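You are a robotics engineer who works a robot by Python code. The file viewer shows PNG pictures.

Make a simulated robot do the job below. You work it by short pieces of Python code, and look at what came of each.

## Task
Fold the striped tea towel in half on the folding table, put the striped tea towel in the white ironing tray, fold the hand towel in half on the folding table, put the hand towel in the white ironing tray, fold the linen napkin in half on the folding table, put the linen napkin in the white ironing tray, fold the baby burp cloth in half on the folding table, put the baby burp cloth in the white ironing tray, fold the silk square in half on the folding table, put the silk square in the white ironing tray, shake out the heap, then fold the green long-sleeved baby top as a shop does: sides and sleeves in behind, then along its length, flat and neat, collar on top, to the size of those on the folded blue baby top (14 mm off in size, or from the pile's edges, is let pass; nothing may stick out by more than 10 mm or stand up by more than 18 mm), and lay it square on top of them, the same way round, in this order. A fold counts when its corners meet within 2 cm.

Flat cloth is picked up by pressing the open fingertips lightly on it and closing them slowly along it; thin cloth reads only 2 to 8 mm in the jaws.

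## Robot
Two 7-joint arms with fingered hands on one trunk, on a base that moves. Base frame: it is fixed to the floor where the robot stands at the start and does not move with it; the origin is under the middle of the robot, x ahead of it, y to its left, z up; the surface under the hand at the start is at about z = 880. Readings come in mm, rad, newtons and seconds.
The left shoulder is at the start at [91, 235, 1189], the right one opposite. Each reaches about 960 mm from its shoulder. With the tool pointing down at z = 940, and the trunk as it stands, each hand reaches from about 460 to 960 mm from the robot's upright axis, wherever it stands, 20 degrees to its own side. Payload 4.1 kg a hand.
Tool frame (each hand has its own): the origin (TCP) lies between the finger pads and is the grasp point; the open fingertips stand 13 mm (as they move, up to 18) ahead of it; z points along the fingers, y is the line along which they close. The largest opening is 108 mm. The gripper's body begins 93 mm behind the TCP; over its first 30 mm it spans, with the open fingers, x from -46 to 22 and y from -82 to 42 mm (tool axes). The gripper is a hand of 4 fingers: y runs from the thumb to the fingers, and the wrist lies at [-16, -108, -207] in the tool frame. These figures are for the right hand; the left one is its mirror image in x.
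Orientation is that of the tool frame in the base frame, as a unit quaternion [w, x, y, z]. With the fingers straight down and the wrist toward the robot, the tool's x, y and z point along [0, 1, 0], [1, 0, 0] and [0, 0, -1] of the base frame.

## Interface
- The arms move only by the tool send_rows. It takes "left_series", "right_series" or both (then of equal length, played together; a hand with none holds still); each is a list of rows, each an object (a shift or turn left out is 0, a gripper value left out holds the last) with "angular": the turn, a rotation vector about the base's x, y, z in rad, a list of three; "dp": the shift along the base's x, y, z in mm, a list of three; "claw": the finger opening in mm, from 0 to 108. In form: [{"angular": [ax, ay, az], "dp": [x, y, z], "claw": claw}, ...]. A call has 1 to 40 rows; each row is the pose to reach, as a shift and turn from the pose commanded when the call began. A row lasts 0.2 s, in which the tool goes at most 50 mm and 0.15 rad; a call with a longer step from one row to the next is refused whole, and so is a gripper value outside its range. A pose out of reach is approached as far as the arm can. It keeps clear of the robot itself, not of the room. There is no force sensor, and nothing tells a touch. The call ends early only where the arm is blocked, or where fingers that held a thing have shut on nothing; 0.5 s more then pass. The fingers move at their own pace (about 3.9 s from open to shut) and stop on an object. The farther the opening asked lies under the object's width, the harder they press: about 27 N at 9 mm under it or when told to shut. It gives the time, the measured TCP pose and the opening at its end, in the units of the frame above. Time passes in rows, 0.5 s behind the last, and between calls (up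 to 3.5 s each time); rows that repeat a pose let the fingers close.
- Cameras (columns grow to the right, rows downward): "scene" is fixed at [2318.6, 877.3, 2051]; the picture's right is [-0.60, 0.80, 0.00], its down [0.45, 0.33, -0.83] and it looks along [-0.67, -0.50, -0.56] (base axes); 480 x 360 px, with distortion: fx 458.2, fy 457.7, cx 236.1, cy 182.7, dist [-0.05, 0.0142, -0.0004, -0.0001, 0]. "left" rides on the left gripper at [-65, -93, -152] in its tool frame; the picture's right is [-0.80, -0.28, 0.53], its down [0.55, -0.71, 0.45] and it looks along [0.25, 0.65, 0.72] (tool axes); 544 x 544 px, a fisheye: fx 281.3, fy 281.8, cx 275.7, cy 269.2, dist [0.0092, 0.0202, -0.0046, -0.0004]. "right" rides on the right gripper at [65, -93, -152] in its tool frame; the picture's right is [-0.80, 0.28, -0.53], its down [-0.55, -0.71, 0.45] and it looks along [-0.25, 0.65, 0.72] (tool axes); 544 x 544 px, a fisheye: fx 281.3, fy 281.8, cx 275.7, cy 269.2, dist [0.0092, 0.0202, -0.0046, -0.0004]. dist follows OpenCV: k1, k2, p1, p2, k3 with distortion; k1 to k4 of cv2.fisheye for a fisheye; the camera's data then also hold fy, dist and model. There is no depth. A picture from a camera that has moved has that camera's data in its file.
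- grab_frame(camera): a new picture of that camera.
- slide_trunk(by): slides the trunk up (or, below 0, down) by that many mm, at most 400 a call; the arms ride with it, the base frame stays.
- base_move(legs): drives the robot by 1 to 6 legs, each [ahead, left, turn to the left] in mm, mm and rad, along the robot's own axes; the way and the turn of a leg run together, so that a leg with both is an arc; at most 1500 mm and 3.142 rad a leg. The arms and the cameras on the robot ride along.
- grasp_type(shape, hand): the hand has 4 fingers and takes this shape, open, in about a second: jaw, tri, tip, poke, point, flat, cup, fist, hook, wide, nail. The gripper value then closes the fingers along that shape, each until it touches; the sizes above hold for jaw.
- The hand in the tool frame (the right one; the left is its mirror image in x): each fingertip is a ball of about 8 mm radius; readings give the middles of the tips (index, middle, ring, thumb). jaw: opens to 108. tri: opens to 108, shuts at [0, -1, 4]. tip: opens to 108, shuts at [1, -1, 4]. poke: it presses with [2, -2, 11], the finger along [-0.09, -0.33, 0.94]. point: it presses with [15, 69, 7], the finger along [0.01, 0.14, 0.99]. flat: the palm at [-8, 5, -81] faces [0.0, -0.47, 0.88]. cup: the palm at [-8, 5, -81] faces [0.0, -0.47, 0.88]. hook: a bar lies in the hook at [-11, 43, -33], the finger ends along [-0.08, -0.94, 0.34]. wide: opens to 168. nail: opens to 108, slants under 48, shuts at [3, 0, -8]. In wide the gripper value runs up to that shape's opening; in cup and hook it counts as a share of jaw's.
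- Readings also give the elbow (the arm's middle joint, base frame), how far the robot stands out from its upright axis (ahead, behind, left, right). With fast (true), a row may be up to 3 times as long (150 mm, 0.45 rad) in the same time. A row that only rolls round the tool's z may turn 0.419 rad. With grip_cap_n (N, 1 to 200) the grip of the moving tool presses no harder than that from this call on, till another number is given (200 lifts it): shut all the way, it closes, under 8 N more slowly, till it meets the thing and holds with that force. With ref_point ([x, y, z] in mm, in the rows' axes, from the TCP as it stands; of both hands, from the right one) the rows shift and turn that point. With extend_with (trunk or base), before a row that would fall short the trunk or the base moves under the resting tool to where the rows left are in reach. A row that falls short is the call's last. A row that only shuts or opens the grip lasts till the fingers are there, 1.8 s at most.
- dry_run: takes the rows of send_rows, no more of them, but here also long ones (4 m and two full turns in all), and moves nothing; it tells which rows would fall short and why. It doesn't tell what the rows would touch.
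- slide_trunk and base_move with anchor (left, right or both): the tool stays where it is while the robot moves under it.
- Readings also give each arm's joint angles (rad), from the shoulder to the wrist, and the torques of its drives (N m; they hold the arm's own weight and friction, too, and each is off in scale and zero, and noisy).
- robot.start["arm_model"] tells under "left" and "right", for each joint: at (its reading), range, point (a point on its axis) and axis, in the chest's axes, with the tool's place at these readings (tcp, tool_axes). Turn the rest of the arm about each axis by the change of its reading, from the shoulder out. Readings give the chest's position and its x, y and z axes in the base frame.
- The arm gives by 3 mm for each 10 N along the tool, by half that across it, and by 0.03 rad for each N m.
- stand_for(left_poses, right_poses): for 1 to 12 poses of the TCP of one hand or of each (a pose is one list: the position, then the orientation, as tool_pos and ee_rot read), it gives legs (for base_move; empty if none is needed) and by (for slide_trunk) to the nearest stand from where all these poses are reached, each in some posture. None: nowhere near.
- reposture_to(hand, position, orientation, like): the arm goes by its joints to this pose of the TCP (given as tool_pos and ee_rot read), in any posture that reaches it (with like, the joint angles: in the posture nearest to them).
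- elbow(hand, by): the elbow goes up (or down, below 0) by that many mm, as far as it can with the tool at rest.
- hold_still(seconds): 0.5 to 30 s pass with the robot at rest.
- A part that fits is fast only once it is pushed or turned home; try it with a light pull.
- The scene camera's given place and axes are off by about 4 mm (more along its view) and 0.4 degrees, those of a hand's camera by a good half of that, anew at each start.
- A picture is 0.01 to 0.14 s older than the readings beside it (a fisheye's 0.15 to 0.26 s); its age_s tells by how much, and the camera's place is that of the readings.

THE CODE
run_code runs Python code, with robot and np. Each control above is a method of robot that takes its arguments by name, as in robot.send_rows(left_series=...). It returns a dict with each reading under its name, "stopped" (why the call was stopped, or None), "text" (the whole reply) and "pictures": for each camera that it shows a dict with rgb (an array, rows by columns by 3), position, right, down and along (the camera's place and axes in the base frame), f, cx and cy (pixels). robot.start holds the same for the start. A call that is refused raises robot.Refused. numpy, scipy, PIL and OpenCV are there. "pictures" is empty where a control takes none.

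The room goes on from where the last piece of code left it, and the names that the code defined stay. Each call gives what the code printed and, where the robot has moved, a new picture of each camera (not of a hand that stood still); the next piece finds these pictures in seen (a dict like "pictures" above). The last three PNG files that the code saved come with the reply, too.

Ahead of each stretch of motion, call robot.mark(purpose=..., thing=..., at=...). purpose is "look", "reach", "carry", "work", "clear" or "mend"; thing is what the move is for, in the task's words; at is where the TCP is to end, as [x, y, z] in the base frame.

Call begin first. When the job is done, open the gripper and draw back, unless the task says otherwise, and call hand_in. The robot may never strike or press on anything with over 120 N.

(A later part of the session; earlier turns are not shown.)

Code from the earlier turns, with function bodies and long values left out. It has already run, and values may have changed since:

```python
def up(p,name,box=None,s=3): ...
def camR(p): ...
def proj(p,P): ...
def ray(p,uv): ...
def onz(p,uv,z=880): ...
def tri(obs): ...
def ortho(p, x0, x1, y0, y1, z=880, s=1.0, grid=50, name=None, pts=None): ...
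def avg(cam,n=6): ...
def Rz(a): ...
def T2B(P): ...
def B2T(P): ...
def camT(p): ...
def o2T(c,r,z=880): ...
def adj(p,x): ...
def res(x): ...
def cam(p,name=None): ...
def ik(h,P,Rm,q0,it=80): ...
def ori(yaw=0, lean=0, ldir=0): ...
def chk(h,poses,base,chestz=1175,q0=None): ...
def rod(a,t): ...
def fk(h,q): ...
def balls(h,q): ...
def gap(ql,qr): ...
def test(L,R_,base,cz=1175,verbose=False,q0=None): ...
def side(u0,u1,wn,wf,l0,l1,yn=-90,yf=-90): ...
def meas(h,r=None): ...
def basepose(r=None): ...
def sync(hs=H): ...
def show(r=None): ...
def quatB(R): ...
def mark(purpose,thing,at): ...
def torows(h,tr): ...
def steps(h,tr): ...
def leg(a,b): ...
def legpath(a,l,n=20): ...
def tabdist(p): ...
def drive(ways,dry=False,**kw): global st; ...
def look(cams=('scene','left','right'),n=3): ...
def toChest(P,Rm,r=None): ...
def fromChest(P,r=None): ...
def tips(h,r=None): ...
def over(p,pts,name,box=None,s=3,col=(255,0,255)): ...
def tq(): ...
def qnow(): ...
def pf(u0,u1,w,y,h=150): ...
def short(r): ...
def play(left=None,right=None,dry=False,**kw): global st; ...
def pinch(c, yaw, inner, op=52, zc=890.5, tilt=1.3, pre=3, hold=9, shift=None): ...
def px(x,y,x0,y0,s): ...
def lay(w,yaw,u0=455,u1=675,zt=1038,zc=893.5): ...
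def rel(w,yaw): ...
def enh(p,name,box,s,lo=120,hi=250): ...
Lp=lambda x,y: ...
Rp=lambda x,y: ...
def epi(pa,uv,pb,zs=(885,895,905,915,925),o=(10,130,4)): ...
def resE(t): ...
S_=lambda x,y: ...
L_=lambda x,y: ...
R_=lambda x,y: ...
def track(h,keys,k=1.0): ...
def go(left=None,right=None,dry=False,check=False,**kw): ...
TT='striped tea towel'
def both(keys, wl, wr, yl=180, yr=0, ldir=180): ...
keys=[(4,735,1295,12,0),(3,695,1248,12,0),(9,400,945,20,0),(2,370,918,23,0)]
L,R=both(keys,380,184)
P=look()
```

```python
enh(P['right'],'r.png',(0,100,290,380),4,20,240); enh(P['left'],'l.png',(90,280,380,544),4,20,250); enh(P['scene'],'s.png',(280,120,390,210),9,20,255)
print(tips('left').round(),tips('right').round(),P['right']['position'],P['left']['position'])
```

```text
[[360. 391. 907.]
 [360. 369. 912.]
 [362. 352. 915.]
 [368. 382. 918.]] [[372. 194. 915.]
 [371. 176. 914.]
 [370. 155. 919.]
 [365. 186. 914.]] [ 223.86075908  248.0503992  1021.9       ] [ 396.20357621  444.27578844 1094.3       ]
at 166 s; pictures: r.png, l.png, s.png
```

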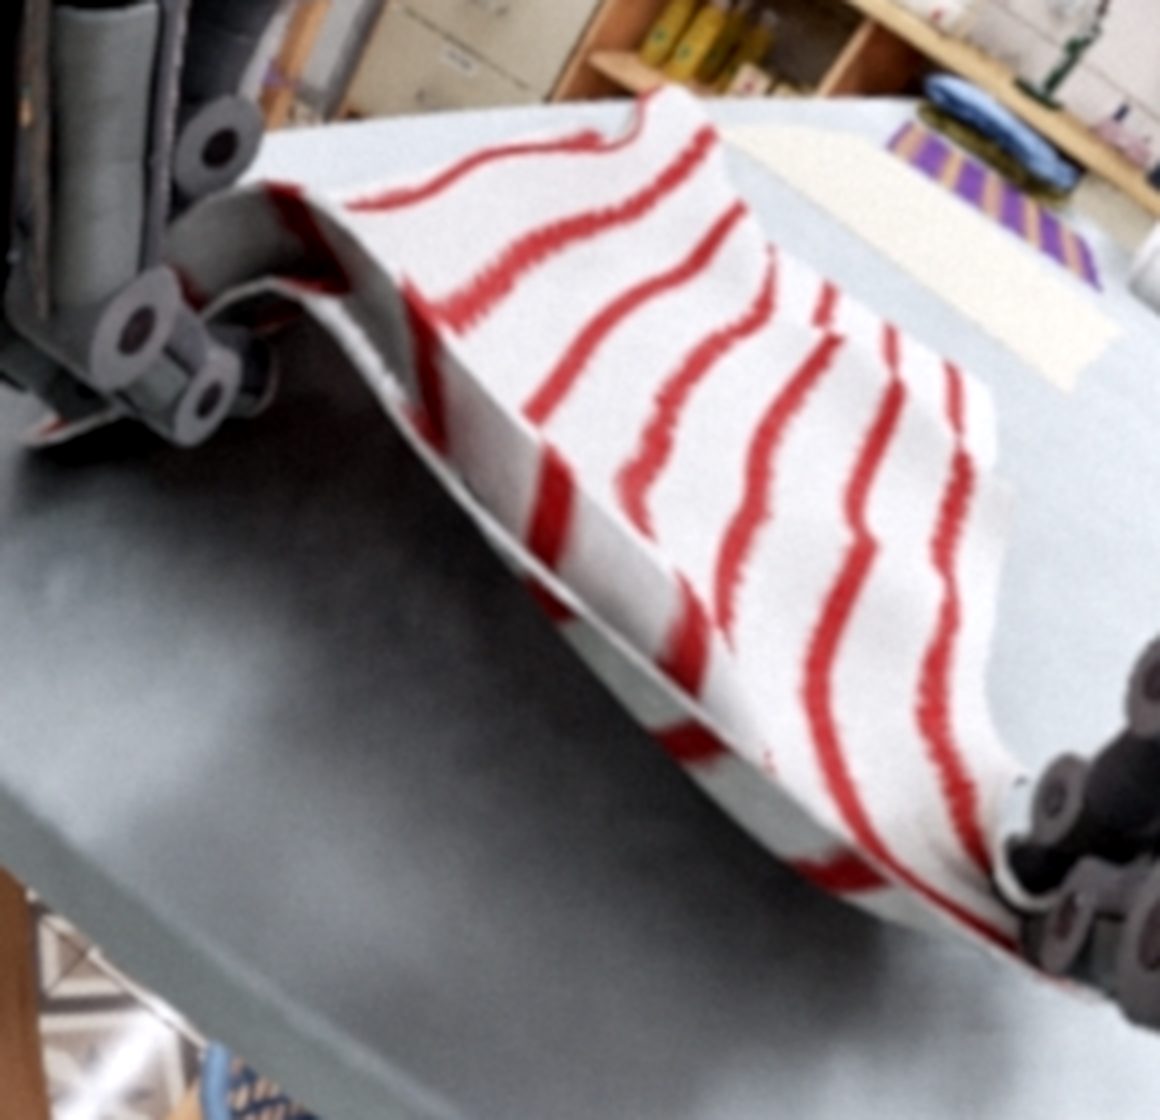

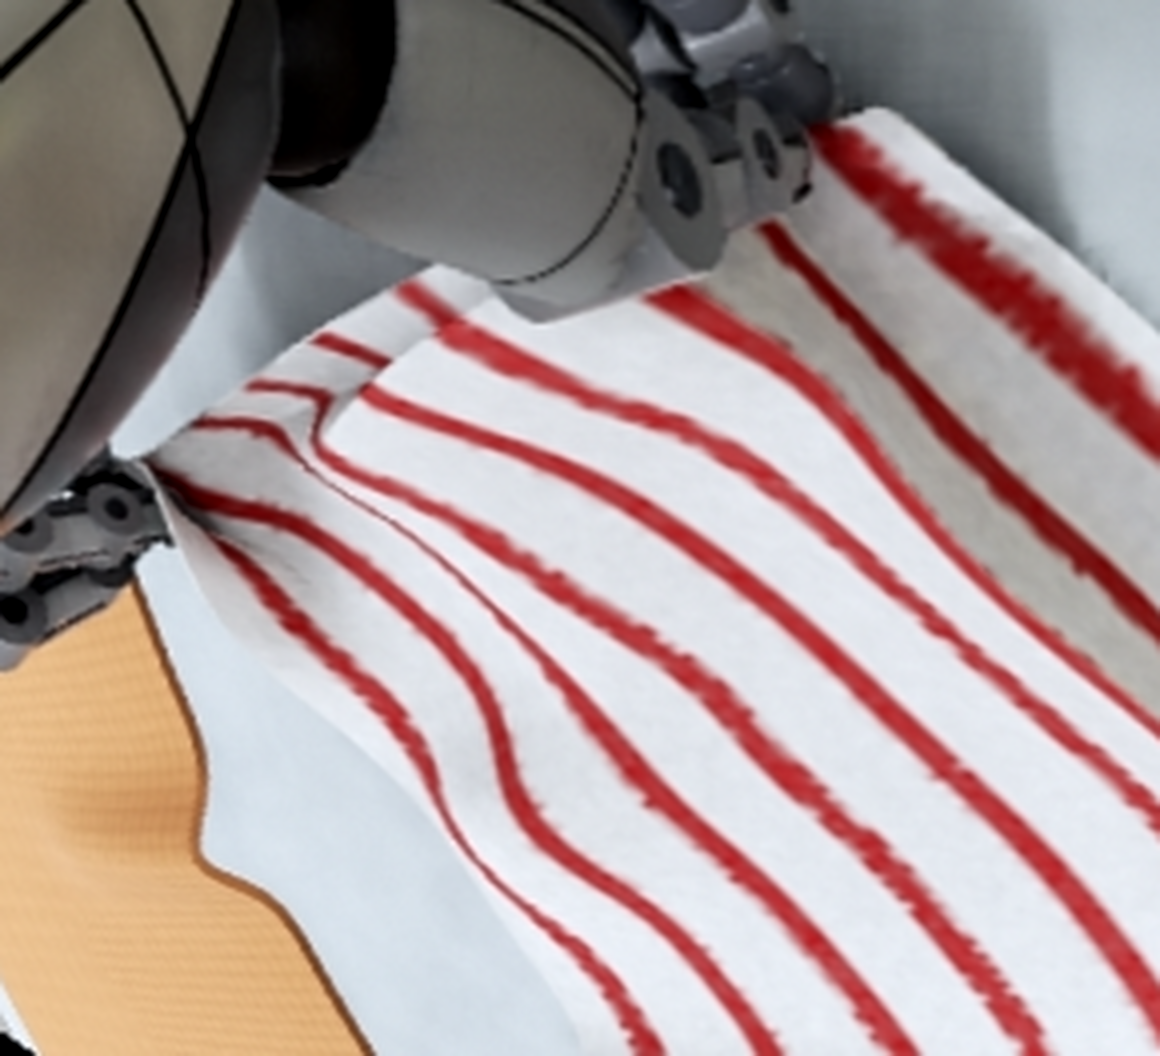

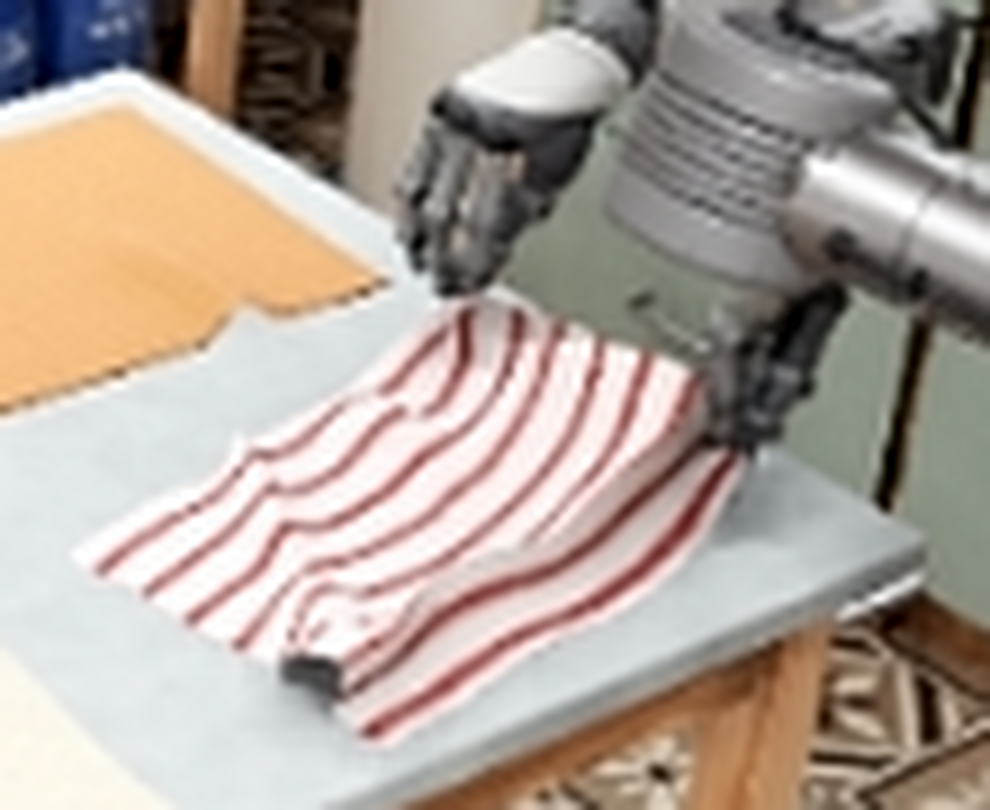

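```python
mark('mend',TT,(340,176,903))
L=[(3,(340,398,904),ori(180,25,180),0)]; R=[(3,(340,176,902),ori(0,25,180),0)]
go(L,R)
tq()
mark('clear',TT,(400,190,1000))
L=[(1,(338,398,905),None,36),(5,(330,398,912),None,36),(3,(330,405,960),ori(180,15,180),50),(4,(430,420,1010),ori(180),56)]
R=[(1,(338,176,903),None,36),(5,(330,176,910),None,36),(3,(330,180,960),ori(0,15,180),50),(4,(430,200,1010),ori(0),56)]
go(L,R)
P=look()
ortho(P['scene'],250,850,50,520,882,1.6,name='o.png'); ortho(P['left'],250,850,50,520,882,1.6,name='l.png'); ortho(P['right'],250,850,50,520,882,1.6,name='r.png')
```

```text
t 167.4 stopped None base [281.8 883.9 -53.7] chest z 1175.7
  left [341.3 394.  904.6] off cmd [ 1.3 -4.   0.6] rot 0.007 open 2.5 q [ 1.82  0.05 -1.55  1.61  1.8  -1.04 -0.36]
  right [339.1 180.3 902.1] off cmd [-0.9  4.3  0.1] rot 0.010 open 0.0 q [ 0.38  1.4  -0.48  1.86  2.17 -0.61 -0.89]
torques [13.03, 4.25, 12.84, 5.25, 3.49, -0.81, 0.41] [11.21, 16.77, 14.89, -7.57, -3.51, 2.38, -0.61]
tips [[-10.6, 12.8, 5.4], [9.1, 13.6, 3.0], [30.2, 13.9, 4.1], [-2.7, 1.7, 0.2]] [[10.2, 2.0, 4.3], [-7.9, 0.1, 4.4], [-28.3, 1.1, 0.1], [1.9, -4.2, 3.2]]
t 170.5 stopped None base [281.8 884.  -53.7] chest z 1175.3
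  left [ 430.5  420.2 1009.4] off cmd [ 0.5  0.2 -0.6] rot 0.007 open 54.8 q [ 1.63  0.49 -1.27  1.84  2.05 -1.01 -0.64]
  right [ 429.1  199.9 1010.9] off cmd [-0.9 -0.1  0.9] rot 0.005 open 55.4 q [ 0.99  1.3  -0.78  1.95  1.64 -1.07 -0.1 ]
at 171 s; pictures: scene, right, left, o.png, l.png, r.png
```

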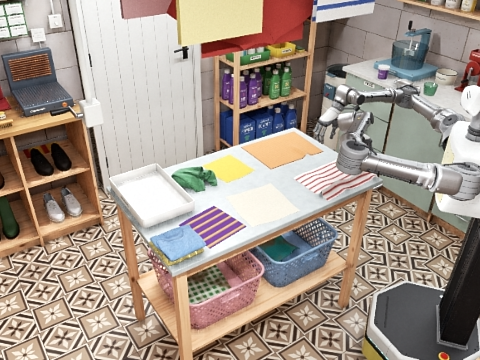

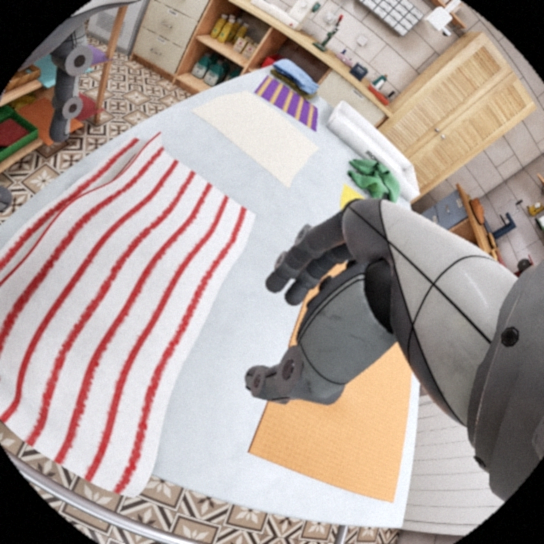

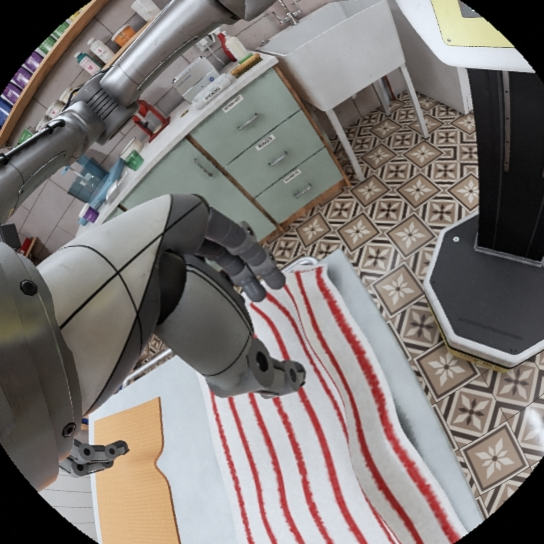

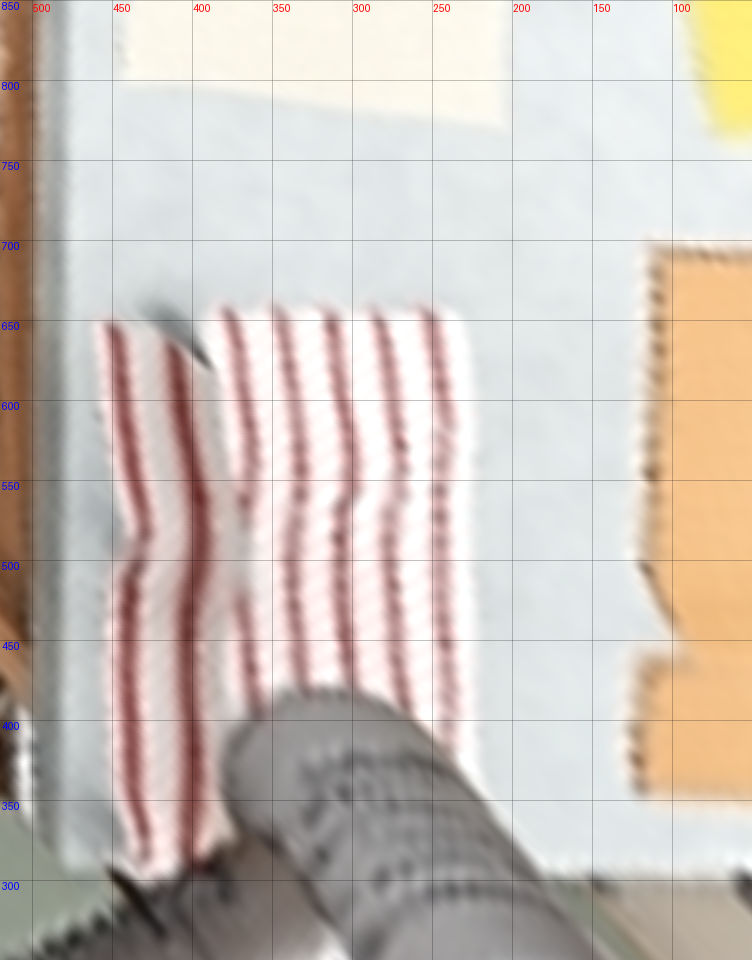

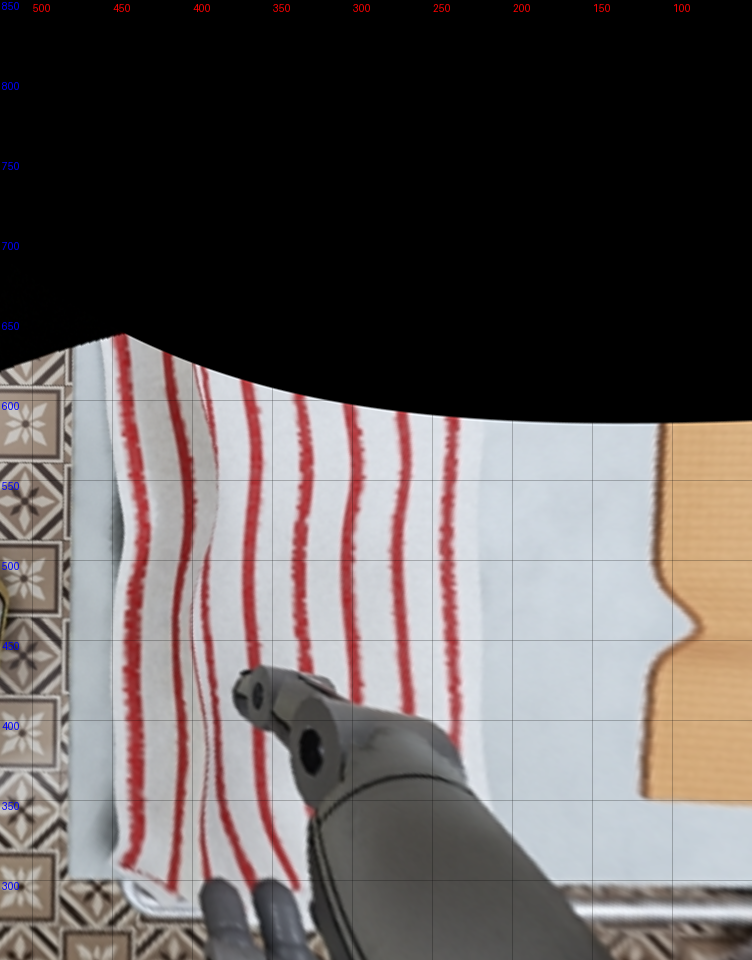

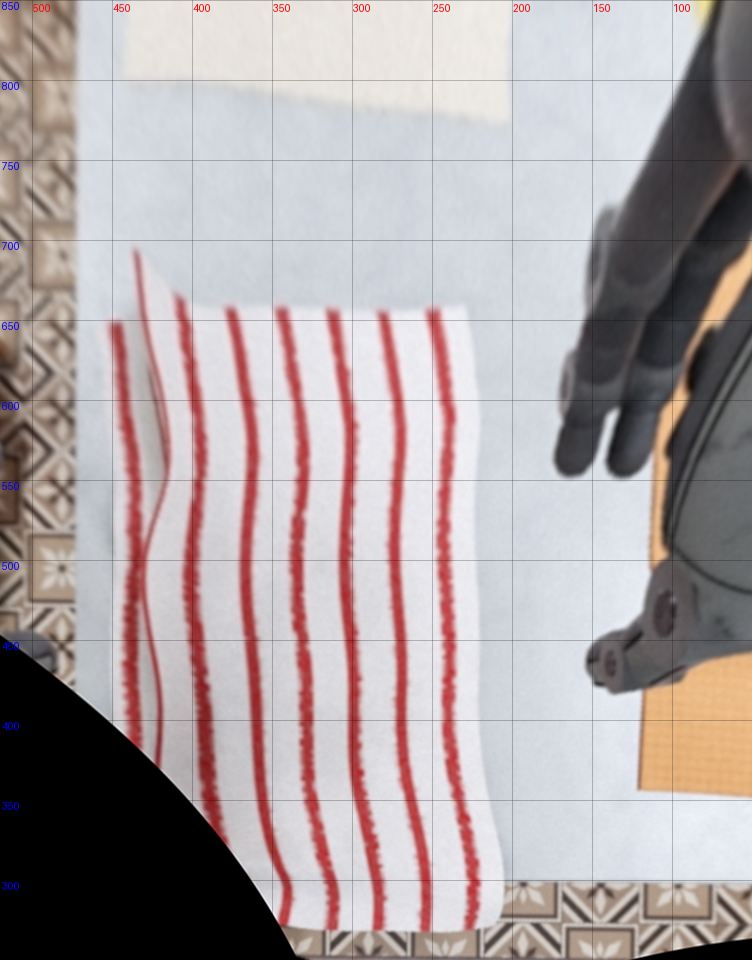

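```python
mark('mend',TT,(455,203,892))
RL=ori(180,1.3,0); RR=ori(0,1.3,180)
L=[(4,(451,438,915),RL,58),(2,(451,438,897),None,58),(2,(451,438,891.5),None,58),(1,None,None,58),(6,None,None,58)]
R=[(4,(455,251,915),RR,58),(2,(455,251,897),None,58),(2,(455,251,892),None,58),(1,None,None,58),(6,(455,203,892),None,58)]
go(L,R,check=True)
tq()
P=look()
ortho(P['scene'],230,750,100,520,882,2,name='o.png'); ortho(P['left'],230,750,100,520,882,2,name='l.png',pts=list(tips('left'))+list(tips('right'))); ortho(P['right'],230,750,100,520,882,2,name='r.png',pts=list(tips('left'))+list(tips('right')))
print(tips('left').round(1),tips('right').round(1))
```

```text
t 174.0 stopped None base [281.8 884.  -53.7] chest z 1175.2
  left [450.5 438.2 893.3] off cmd [-0.5  0.2  1.8] rot 0.008 open 57.6 q [ 1.46  0.49 -1.41  1.87  1.9  -0.89 -0.72]
  right [454.1 203.3 894.6] off cmd [-0.9  0.3  2.6] rot 0.006 open 58.5 q [ 0.86  1.17 -0.9   1.89  1.45 -0.9  -0.1 ]
torques [14.72, 4.27, 11.36, -2.05, -0.64, 0.1, -0.09] [11.7, 8.65, 8.57, 0.34, -1.09, 0.26, -0.08]
tips [[-8.8, 36.3, 3.9], [10.0, 35.7, 3.9], [28.2, 35.9, 1.0], [3.6, -37.5, 3.6]] [[9.1, 35.7, 4.1], [-9.8, 35.9, 3.5], [-28.0, 37.1, 1.0], [-4.4, -38.5, 3.3]]
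[[414.2 447.1 890. ]
 [414.7 428.3 890. ]
 [414.5 410.1 893. ]
 [488.  434.5 889.1]] [[489.9 212.2 891.3]
 [490.  193.3 891.9]
 [491.  175.1 894.3]
 [415.6 199.1 890.4]]
at 175 s; pictures: scene, right, left, o.png, l.png, r.png
```

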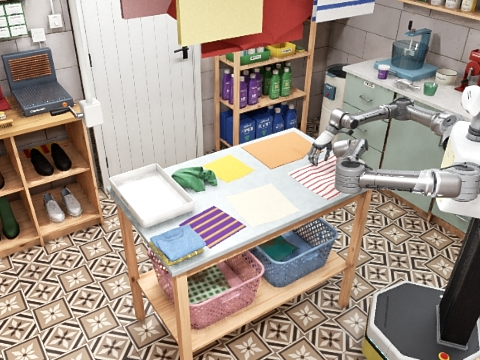

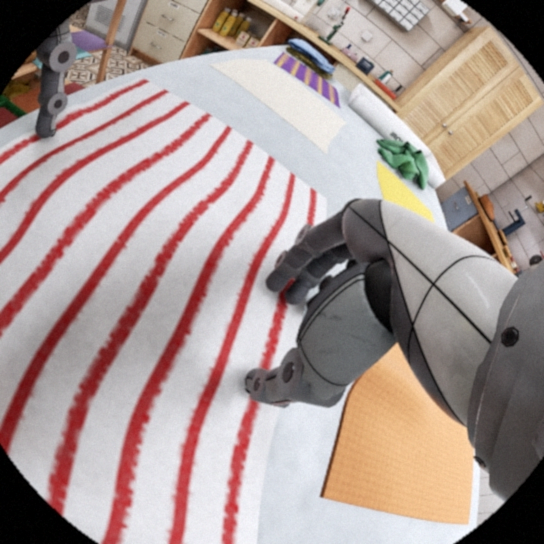

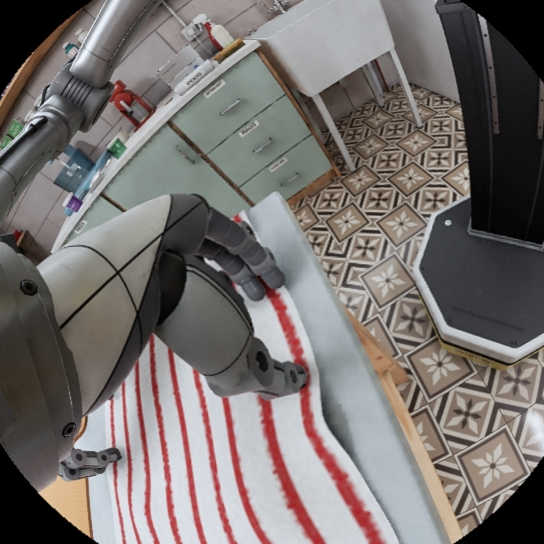

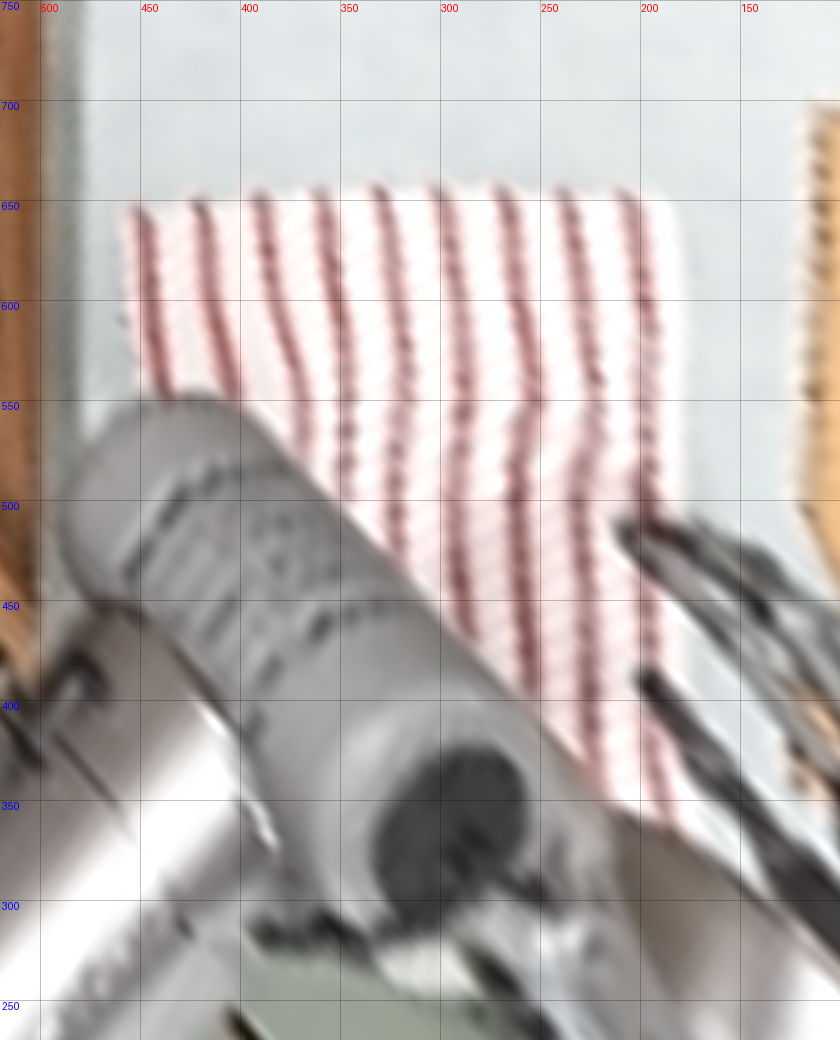

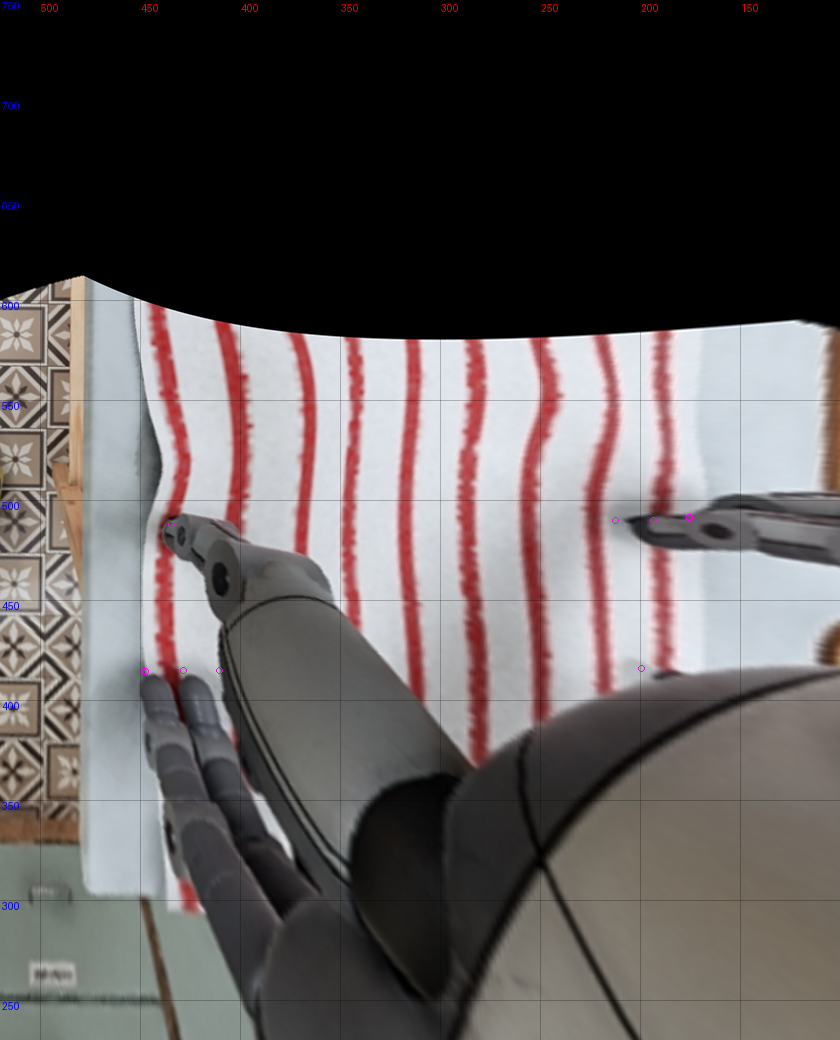

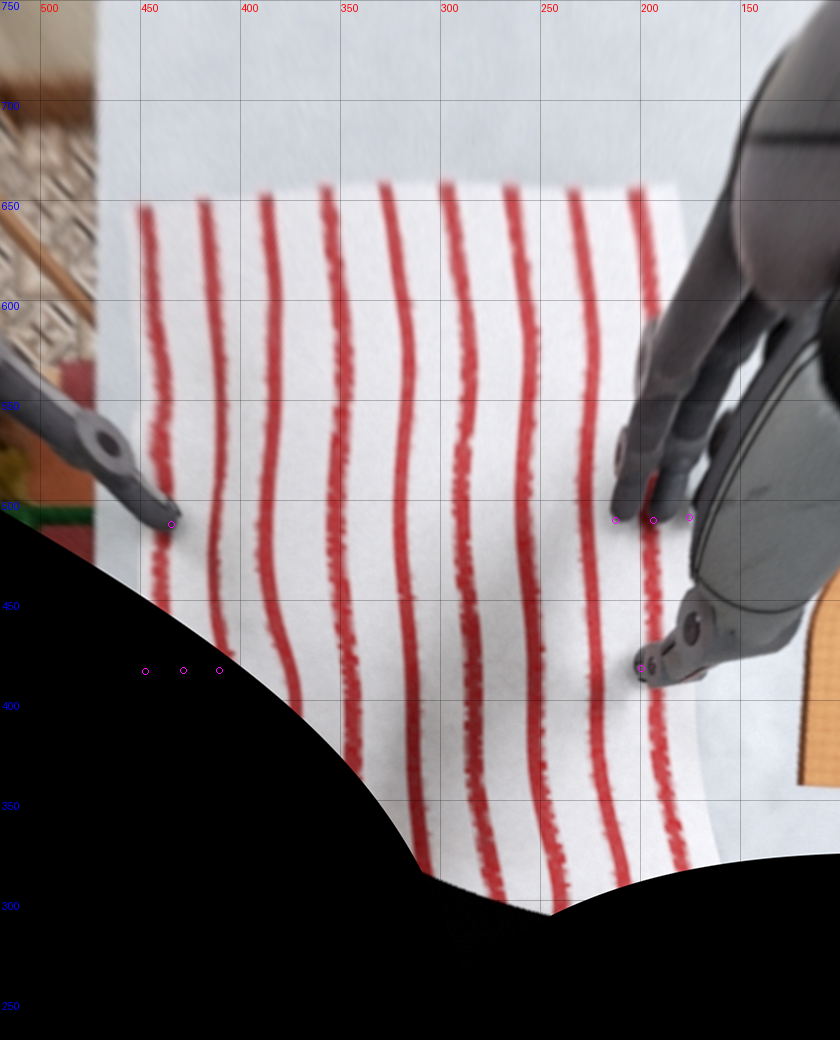

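```python
mark('work',TT,(490,205,1095))
L=[(1,(451,437.5,890.5),None,58),(1,None,None,0),(9,(451,436,890.5),None,0),(2,None,None,0)]
R=[(1,(455.5,203.5,890.5),None,58),(1,None,None,0),(9,(455.5,205,890.5),None,0),(2,None,None,0)]
go(L,R); tq()
```

```text
t 180.5 stopped None base [281.8 883.9 -53.7] chest z 1175.1
  left [450.6 436.5 893.8] off cmd [-0.4  0.5  3.3] rot 0.008 open 0.0 q [ 1.46  0.49 -1.4   1.87  1.9  -0.9  -0.72]
  right [454.5 204.9 892.9] off cmd [-1.  -0.1  2.4] rot 0.006 open 0.0 q [ 0.86  1.17 -0.9   1.9   1.44 -0.89 -0.1 ]
torques [14.26, 3.56, 9.41, -2.05, -0.8, 0.17, -0.18] [12.89, 8.74, 9.62, 1.85, -0.5, 0.15, -0.06]
tips [[-7.8, 1.4, 4.0], [14.3, 3.1, 4.1], [28.2, 1.1, 1.2], [0.1, -14.0, 3.5]] [[9.5, -0.3, 4.4], [-9.6, -2.9, 1.8], [-27.7, -0.5, -0.6], [1.1, -6.7, 0.4]]
at 181 s; pictures: scene, right, left
```

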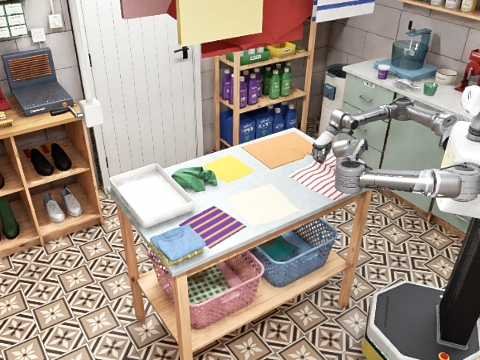

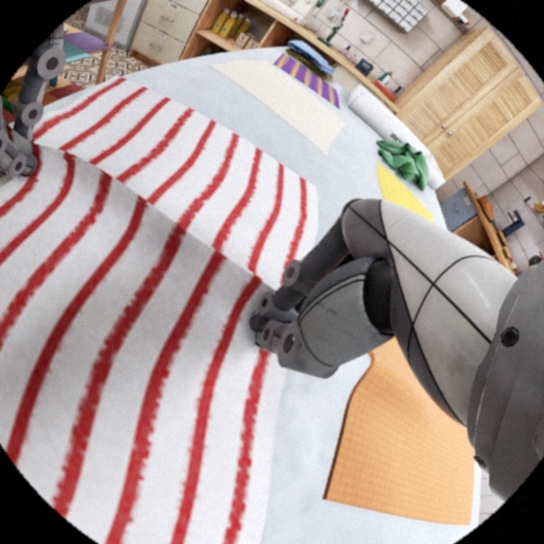

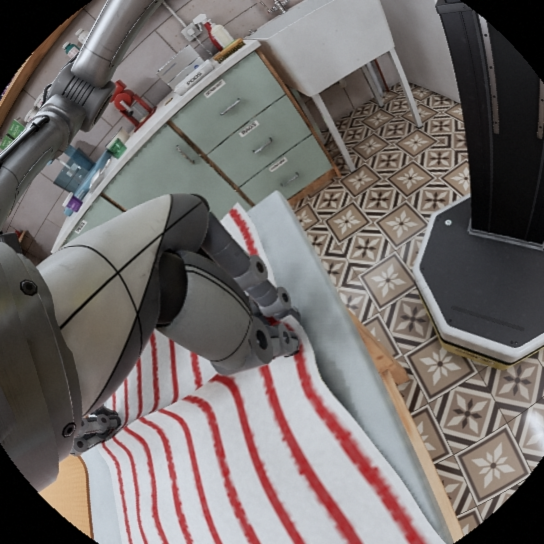

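```python
P=look()
ortho(P['right'],230,750,100,520,882,1.5,name='r0.png',pts=list(tips('left'))+list(tips('right')))
L=[(2,(452,436,915),ori(180),0),(6,(490,434,1095),ori(180),0)]
R=[(2,(456,205,915),ori(0),0),(6,(490,203,1095),ori(0),0)]
go(L,R); tq()
P=look()
up(P['scene'],'s.png',(260,90,400,220),7); up(P['right'],'r.png',None,1.8)
```

```text
t 182.8 stopped None base [281.8 884.  -53.7] chest z 1174.5
  left [ 489.8  433.6 1094.8] off cmd [-0.2 -0.4 -0.2] rot 0.005 open 0.0 q [ 1.69  0.63 -1.13  1.81  2.21 -1.18 -0.7 ]
  right [ 489.3  202.6 1095.6] off cmd [-0.7 -0.4  0.6] rot 0.004 open 0.0 q [ 1.22  1.18 -0.79  1.83  1.68 -1.23 -0.02]
torques [16.38, 4.77, 14.15, -4.14, -0.27, 0.38, 0.01] [14.79, 7.56, 11.62, -0.72, -0.98, 0.58, 0.13]
tips [[-7.8, 1.4, 4.0], [13.4, 1.0, 2.2], [28.1, -1.3, -0.8], [0.1, -14.8, 4.6]] [[9.1, 4.4, 5.5], [-9.8, 3.9, 4.3], [-28.2, 3.8, 0.3], [1.2, -11.1, 2.8]]
at 184 s; pictures: scene, right, left, r0.png, s.png, r.png
```

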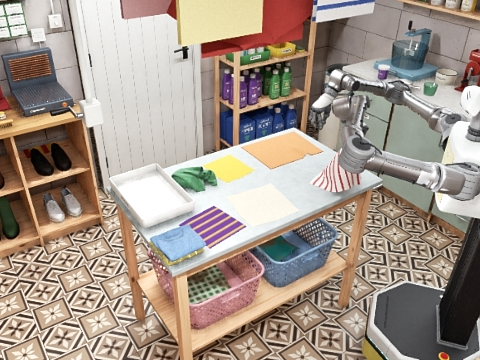

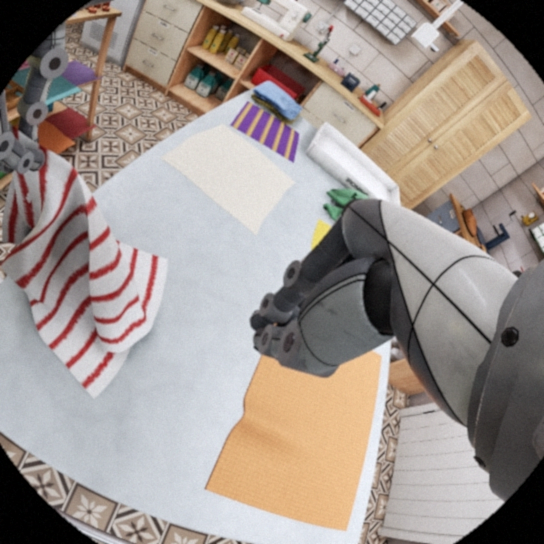

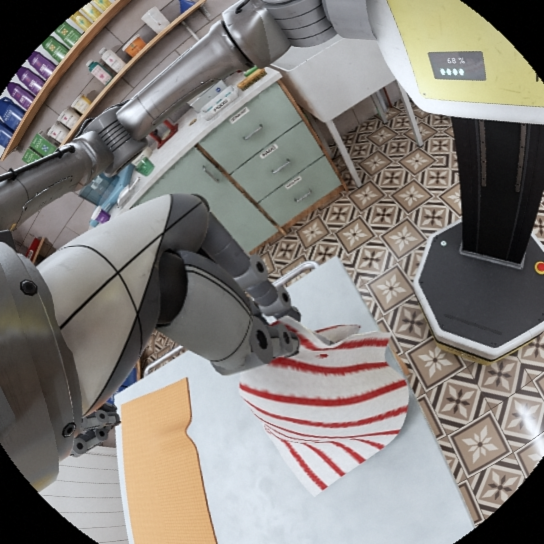

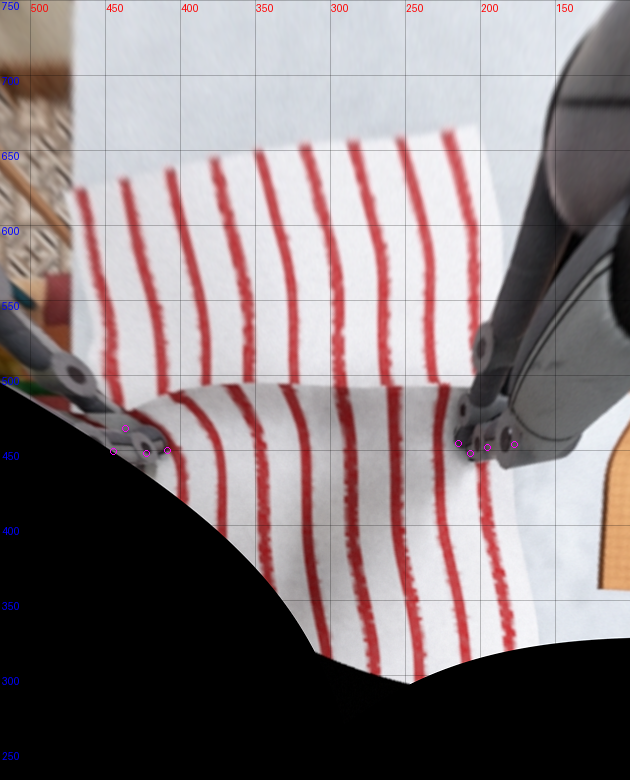

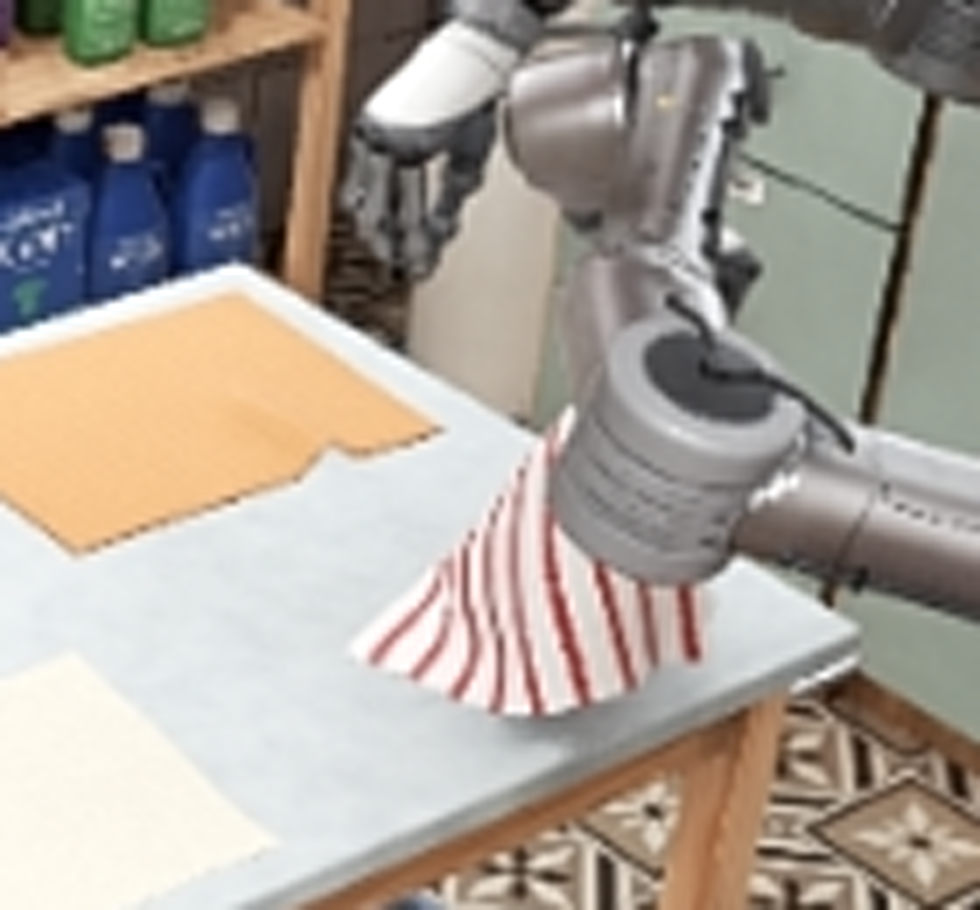

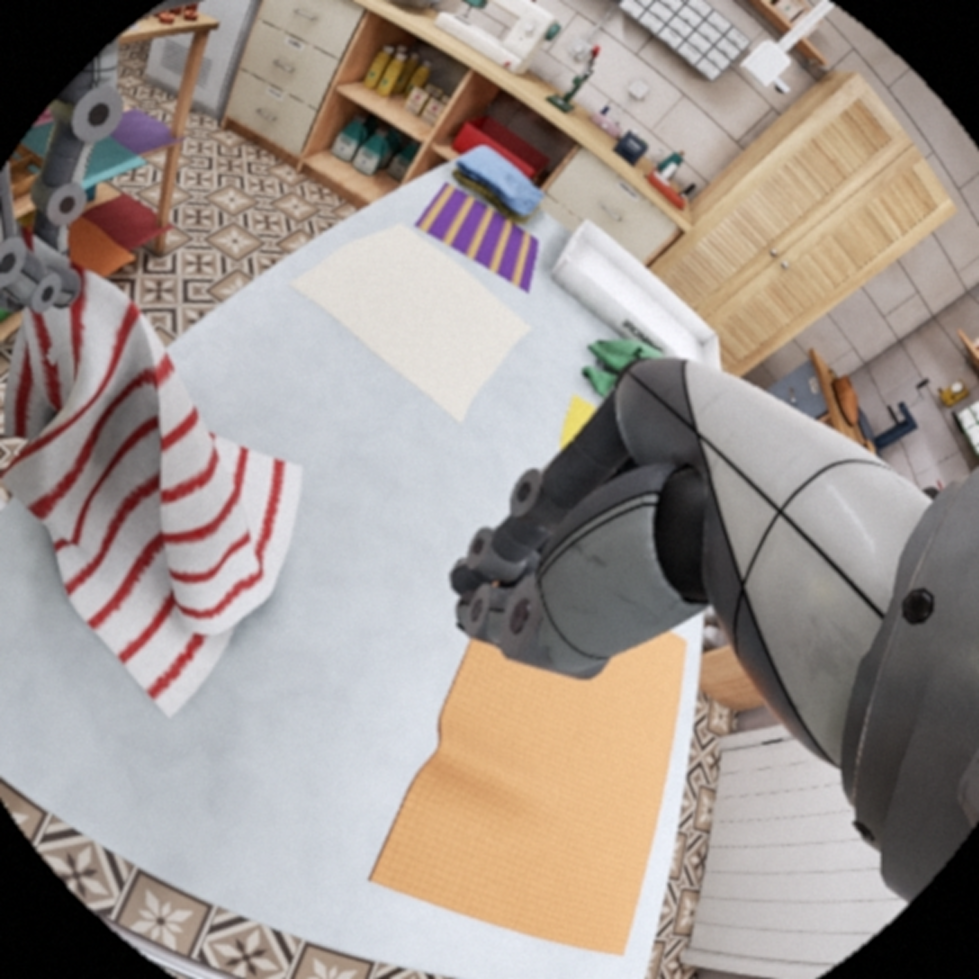

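```python
enh(P['right'],'r.png',(0,130,200,420),4,20,240); enh(P['left'],'l.png',(220,290,440,510),5,20,250)
ortho(P['right'],300,700,150,520,882,2.5,name='o.png')
print(P['right']['position'],P['left']['position'])
```

```text
[ 395.80390914  267.09280318 1247.4       ] [ 582.84264734  498.81565577 1246.1       ]
at 184 s; pictures: r.png, l.png, o.png
```

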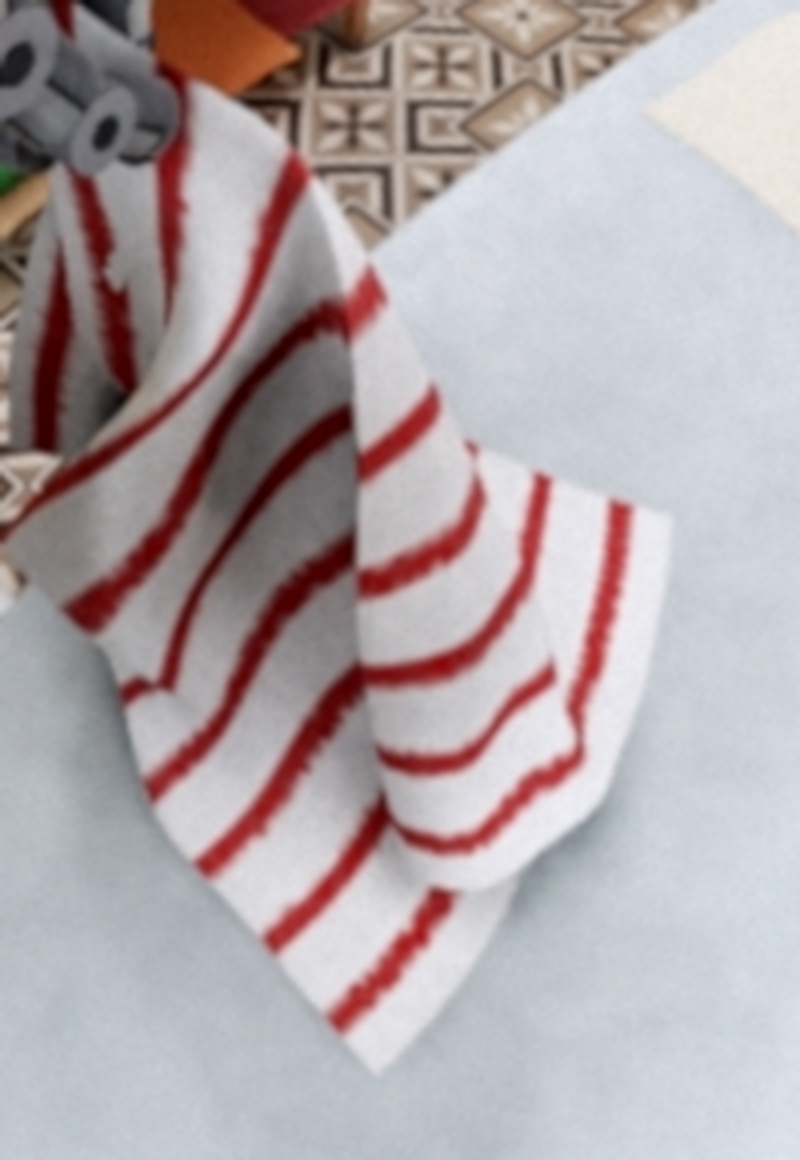

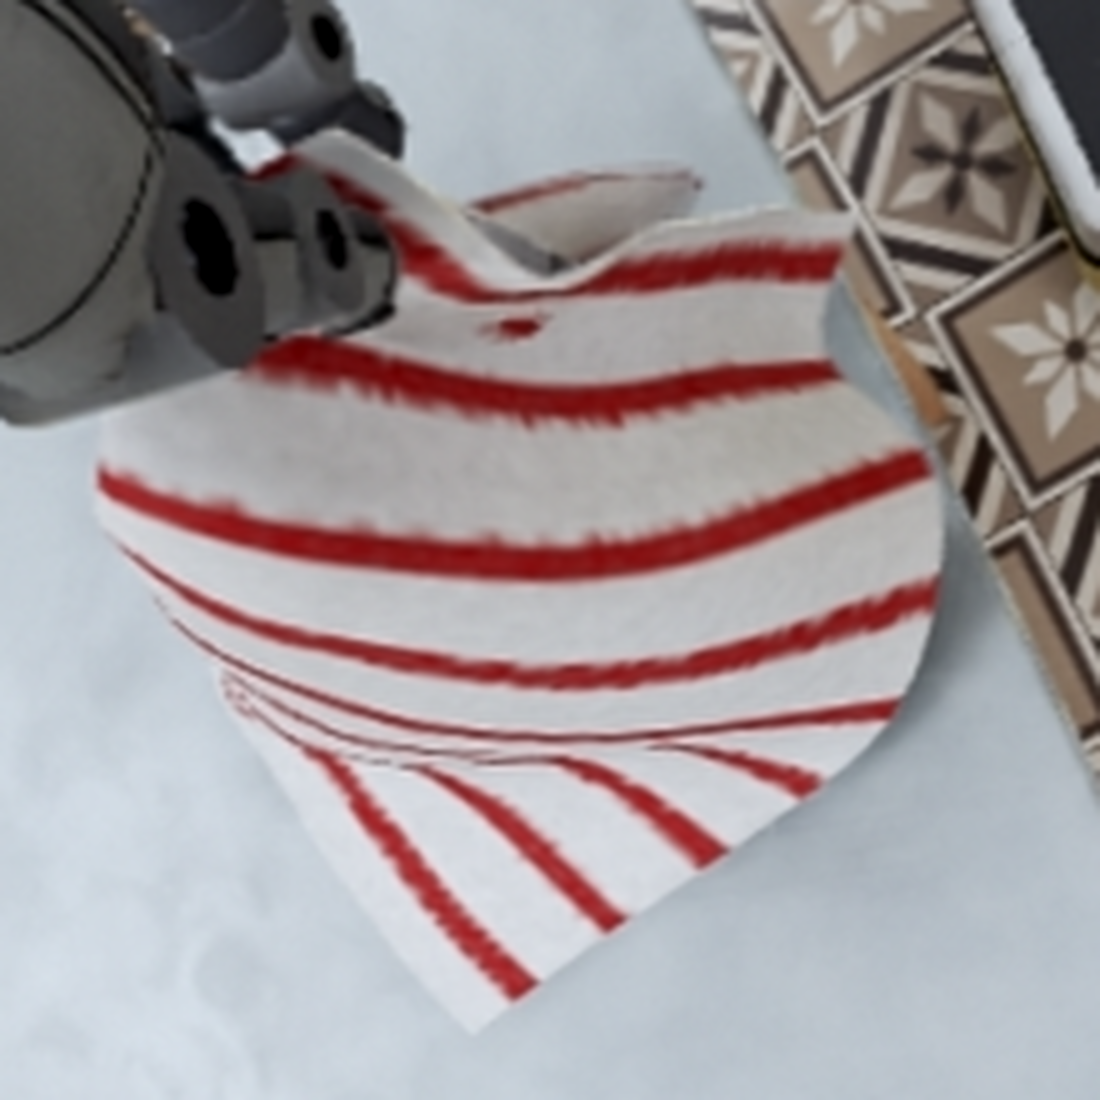

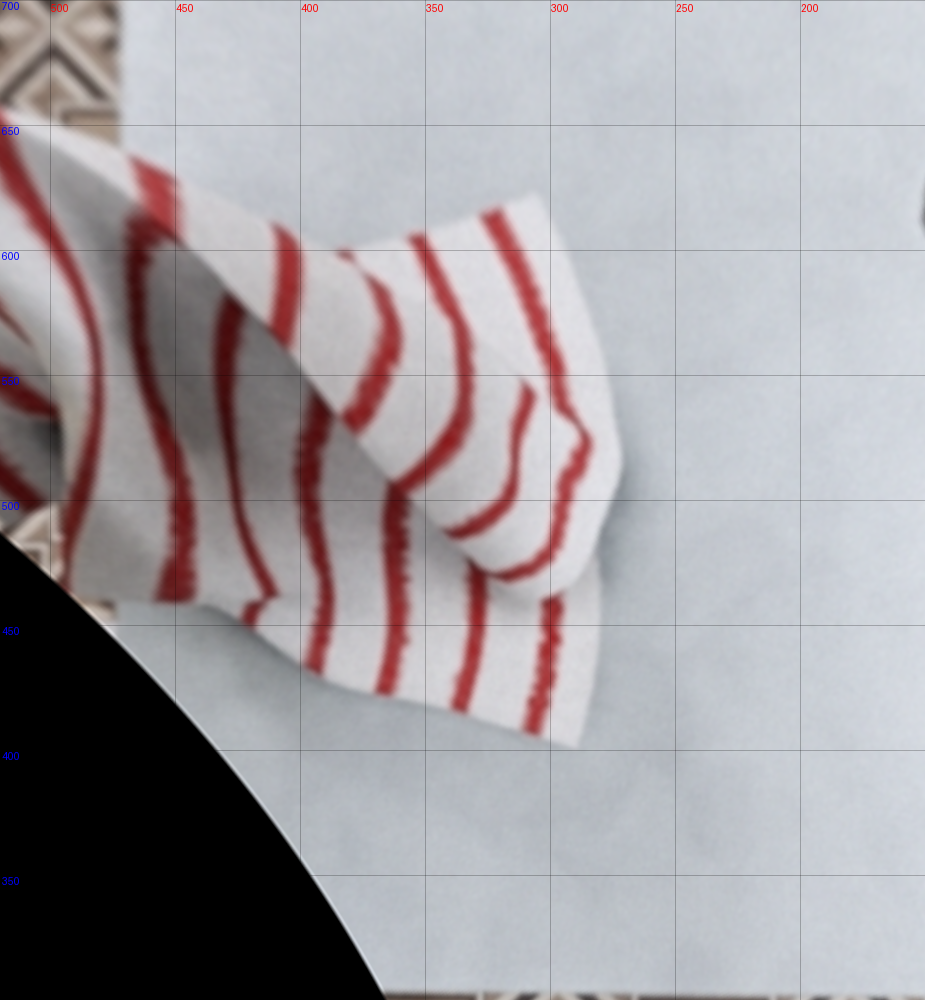

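```python
P1=P
mark('mend',TT,(415,235,1000))
go(None,[(5,(415,235,1000),ori(0,25,180),60)],check=True)
P=look()
up(P['right'],'r.png',None,2)
print(P['right']['position'])
```

```text
t 185.6 stopped None base [281.8 883.9 -53.7] chest z 1174.7
  left [ 490.2  433.5 1094.8] off cmd [ 0.2 -0.5 -0.2] rot 0.005 open 0.0 q [ 1.68  0.63 -1.13  1.81  2.21 -1.19 -0.71]
  right [413.9 235.1 999.6] off cmd [-1.1  0.1 -0.4] rot 0.003 open 29.5 q [ 0.59  1.46 -0.58  2.14  1.78 -0.51 -0.3 ]
[ 265.35496948  299.26319549 1098.8       ]
at 186 s; pictures: scene, right, r.png
```

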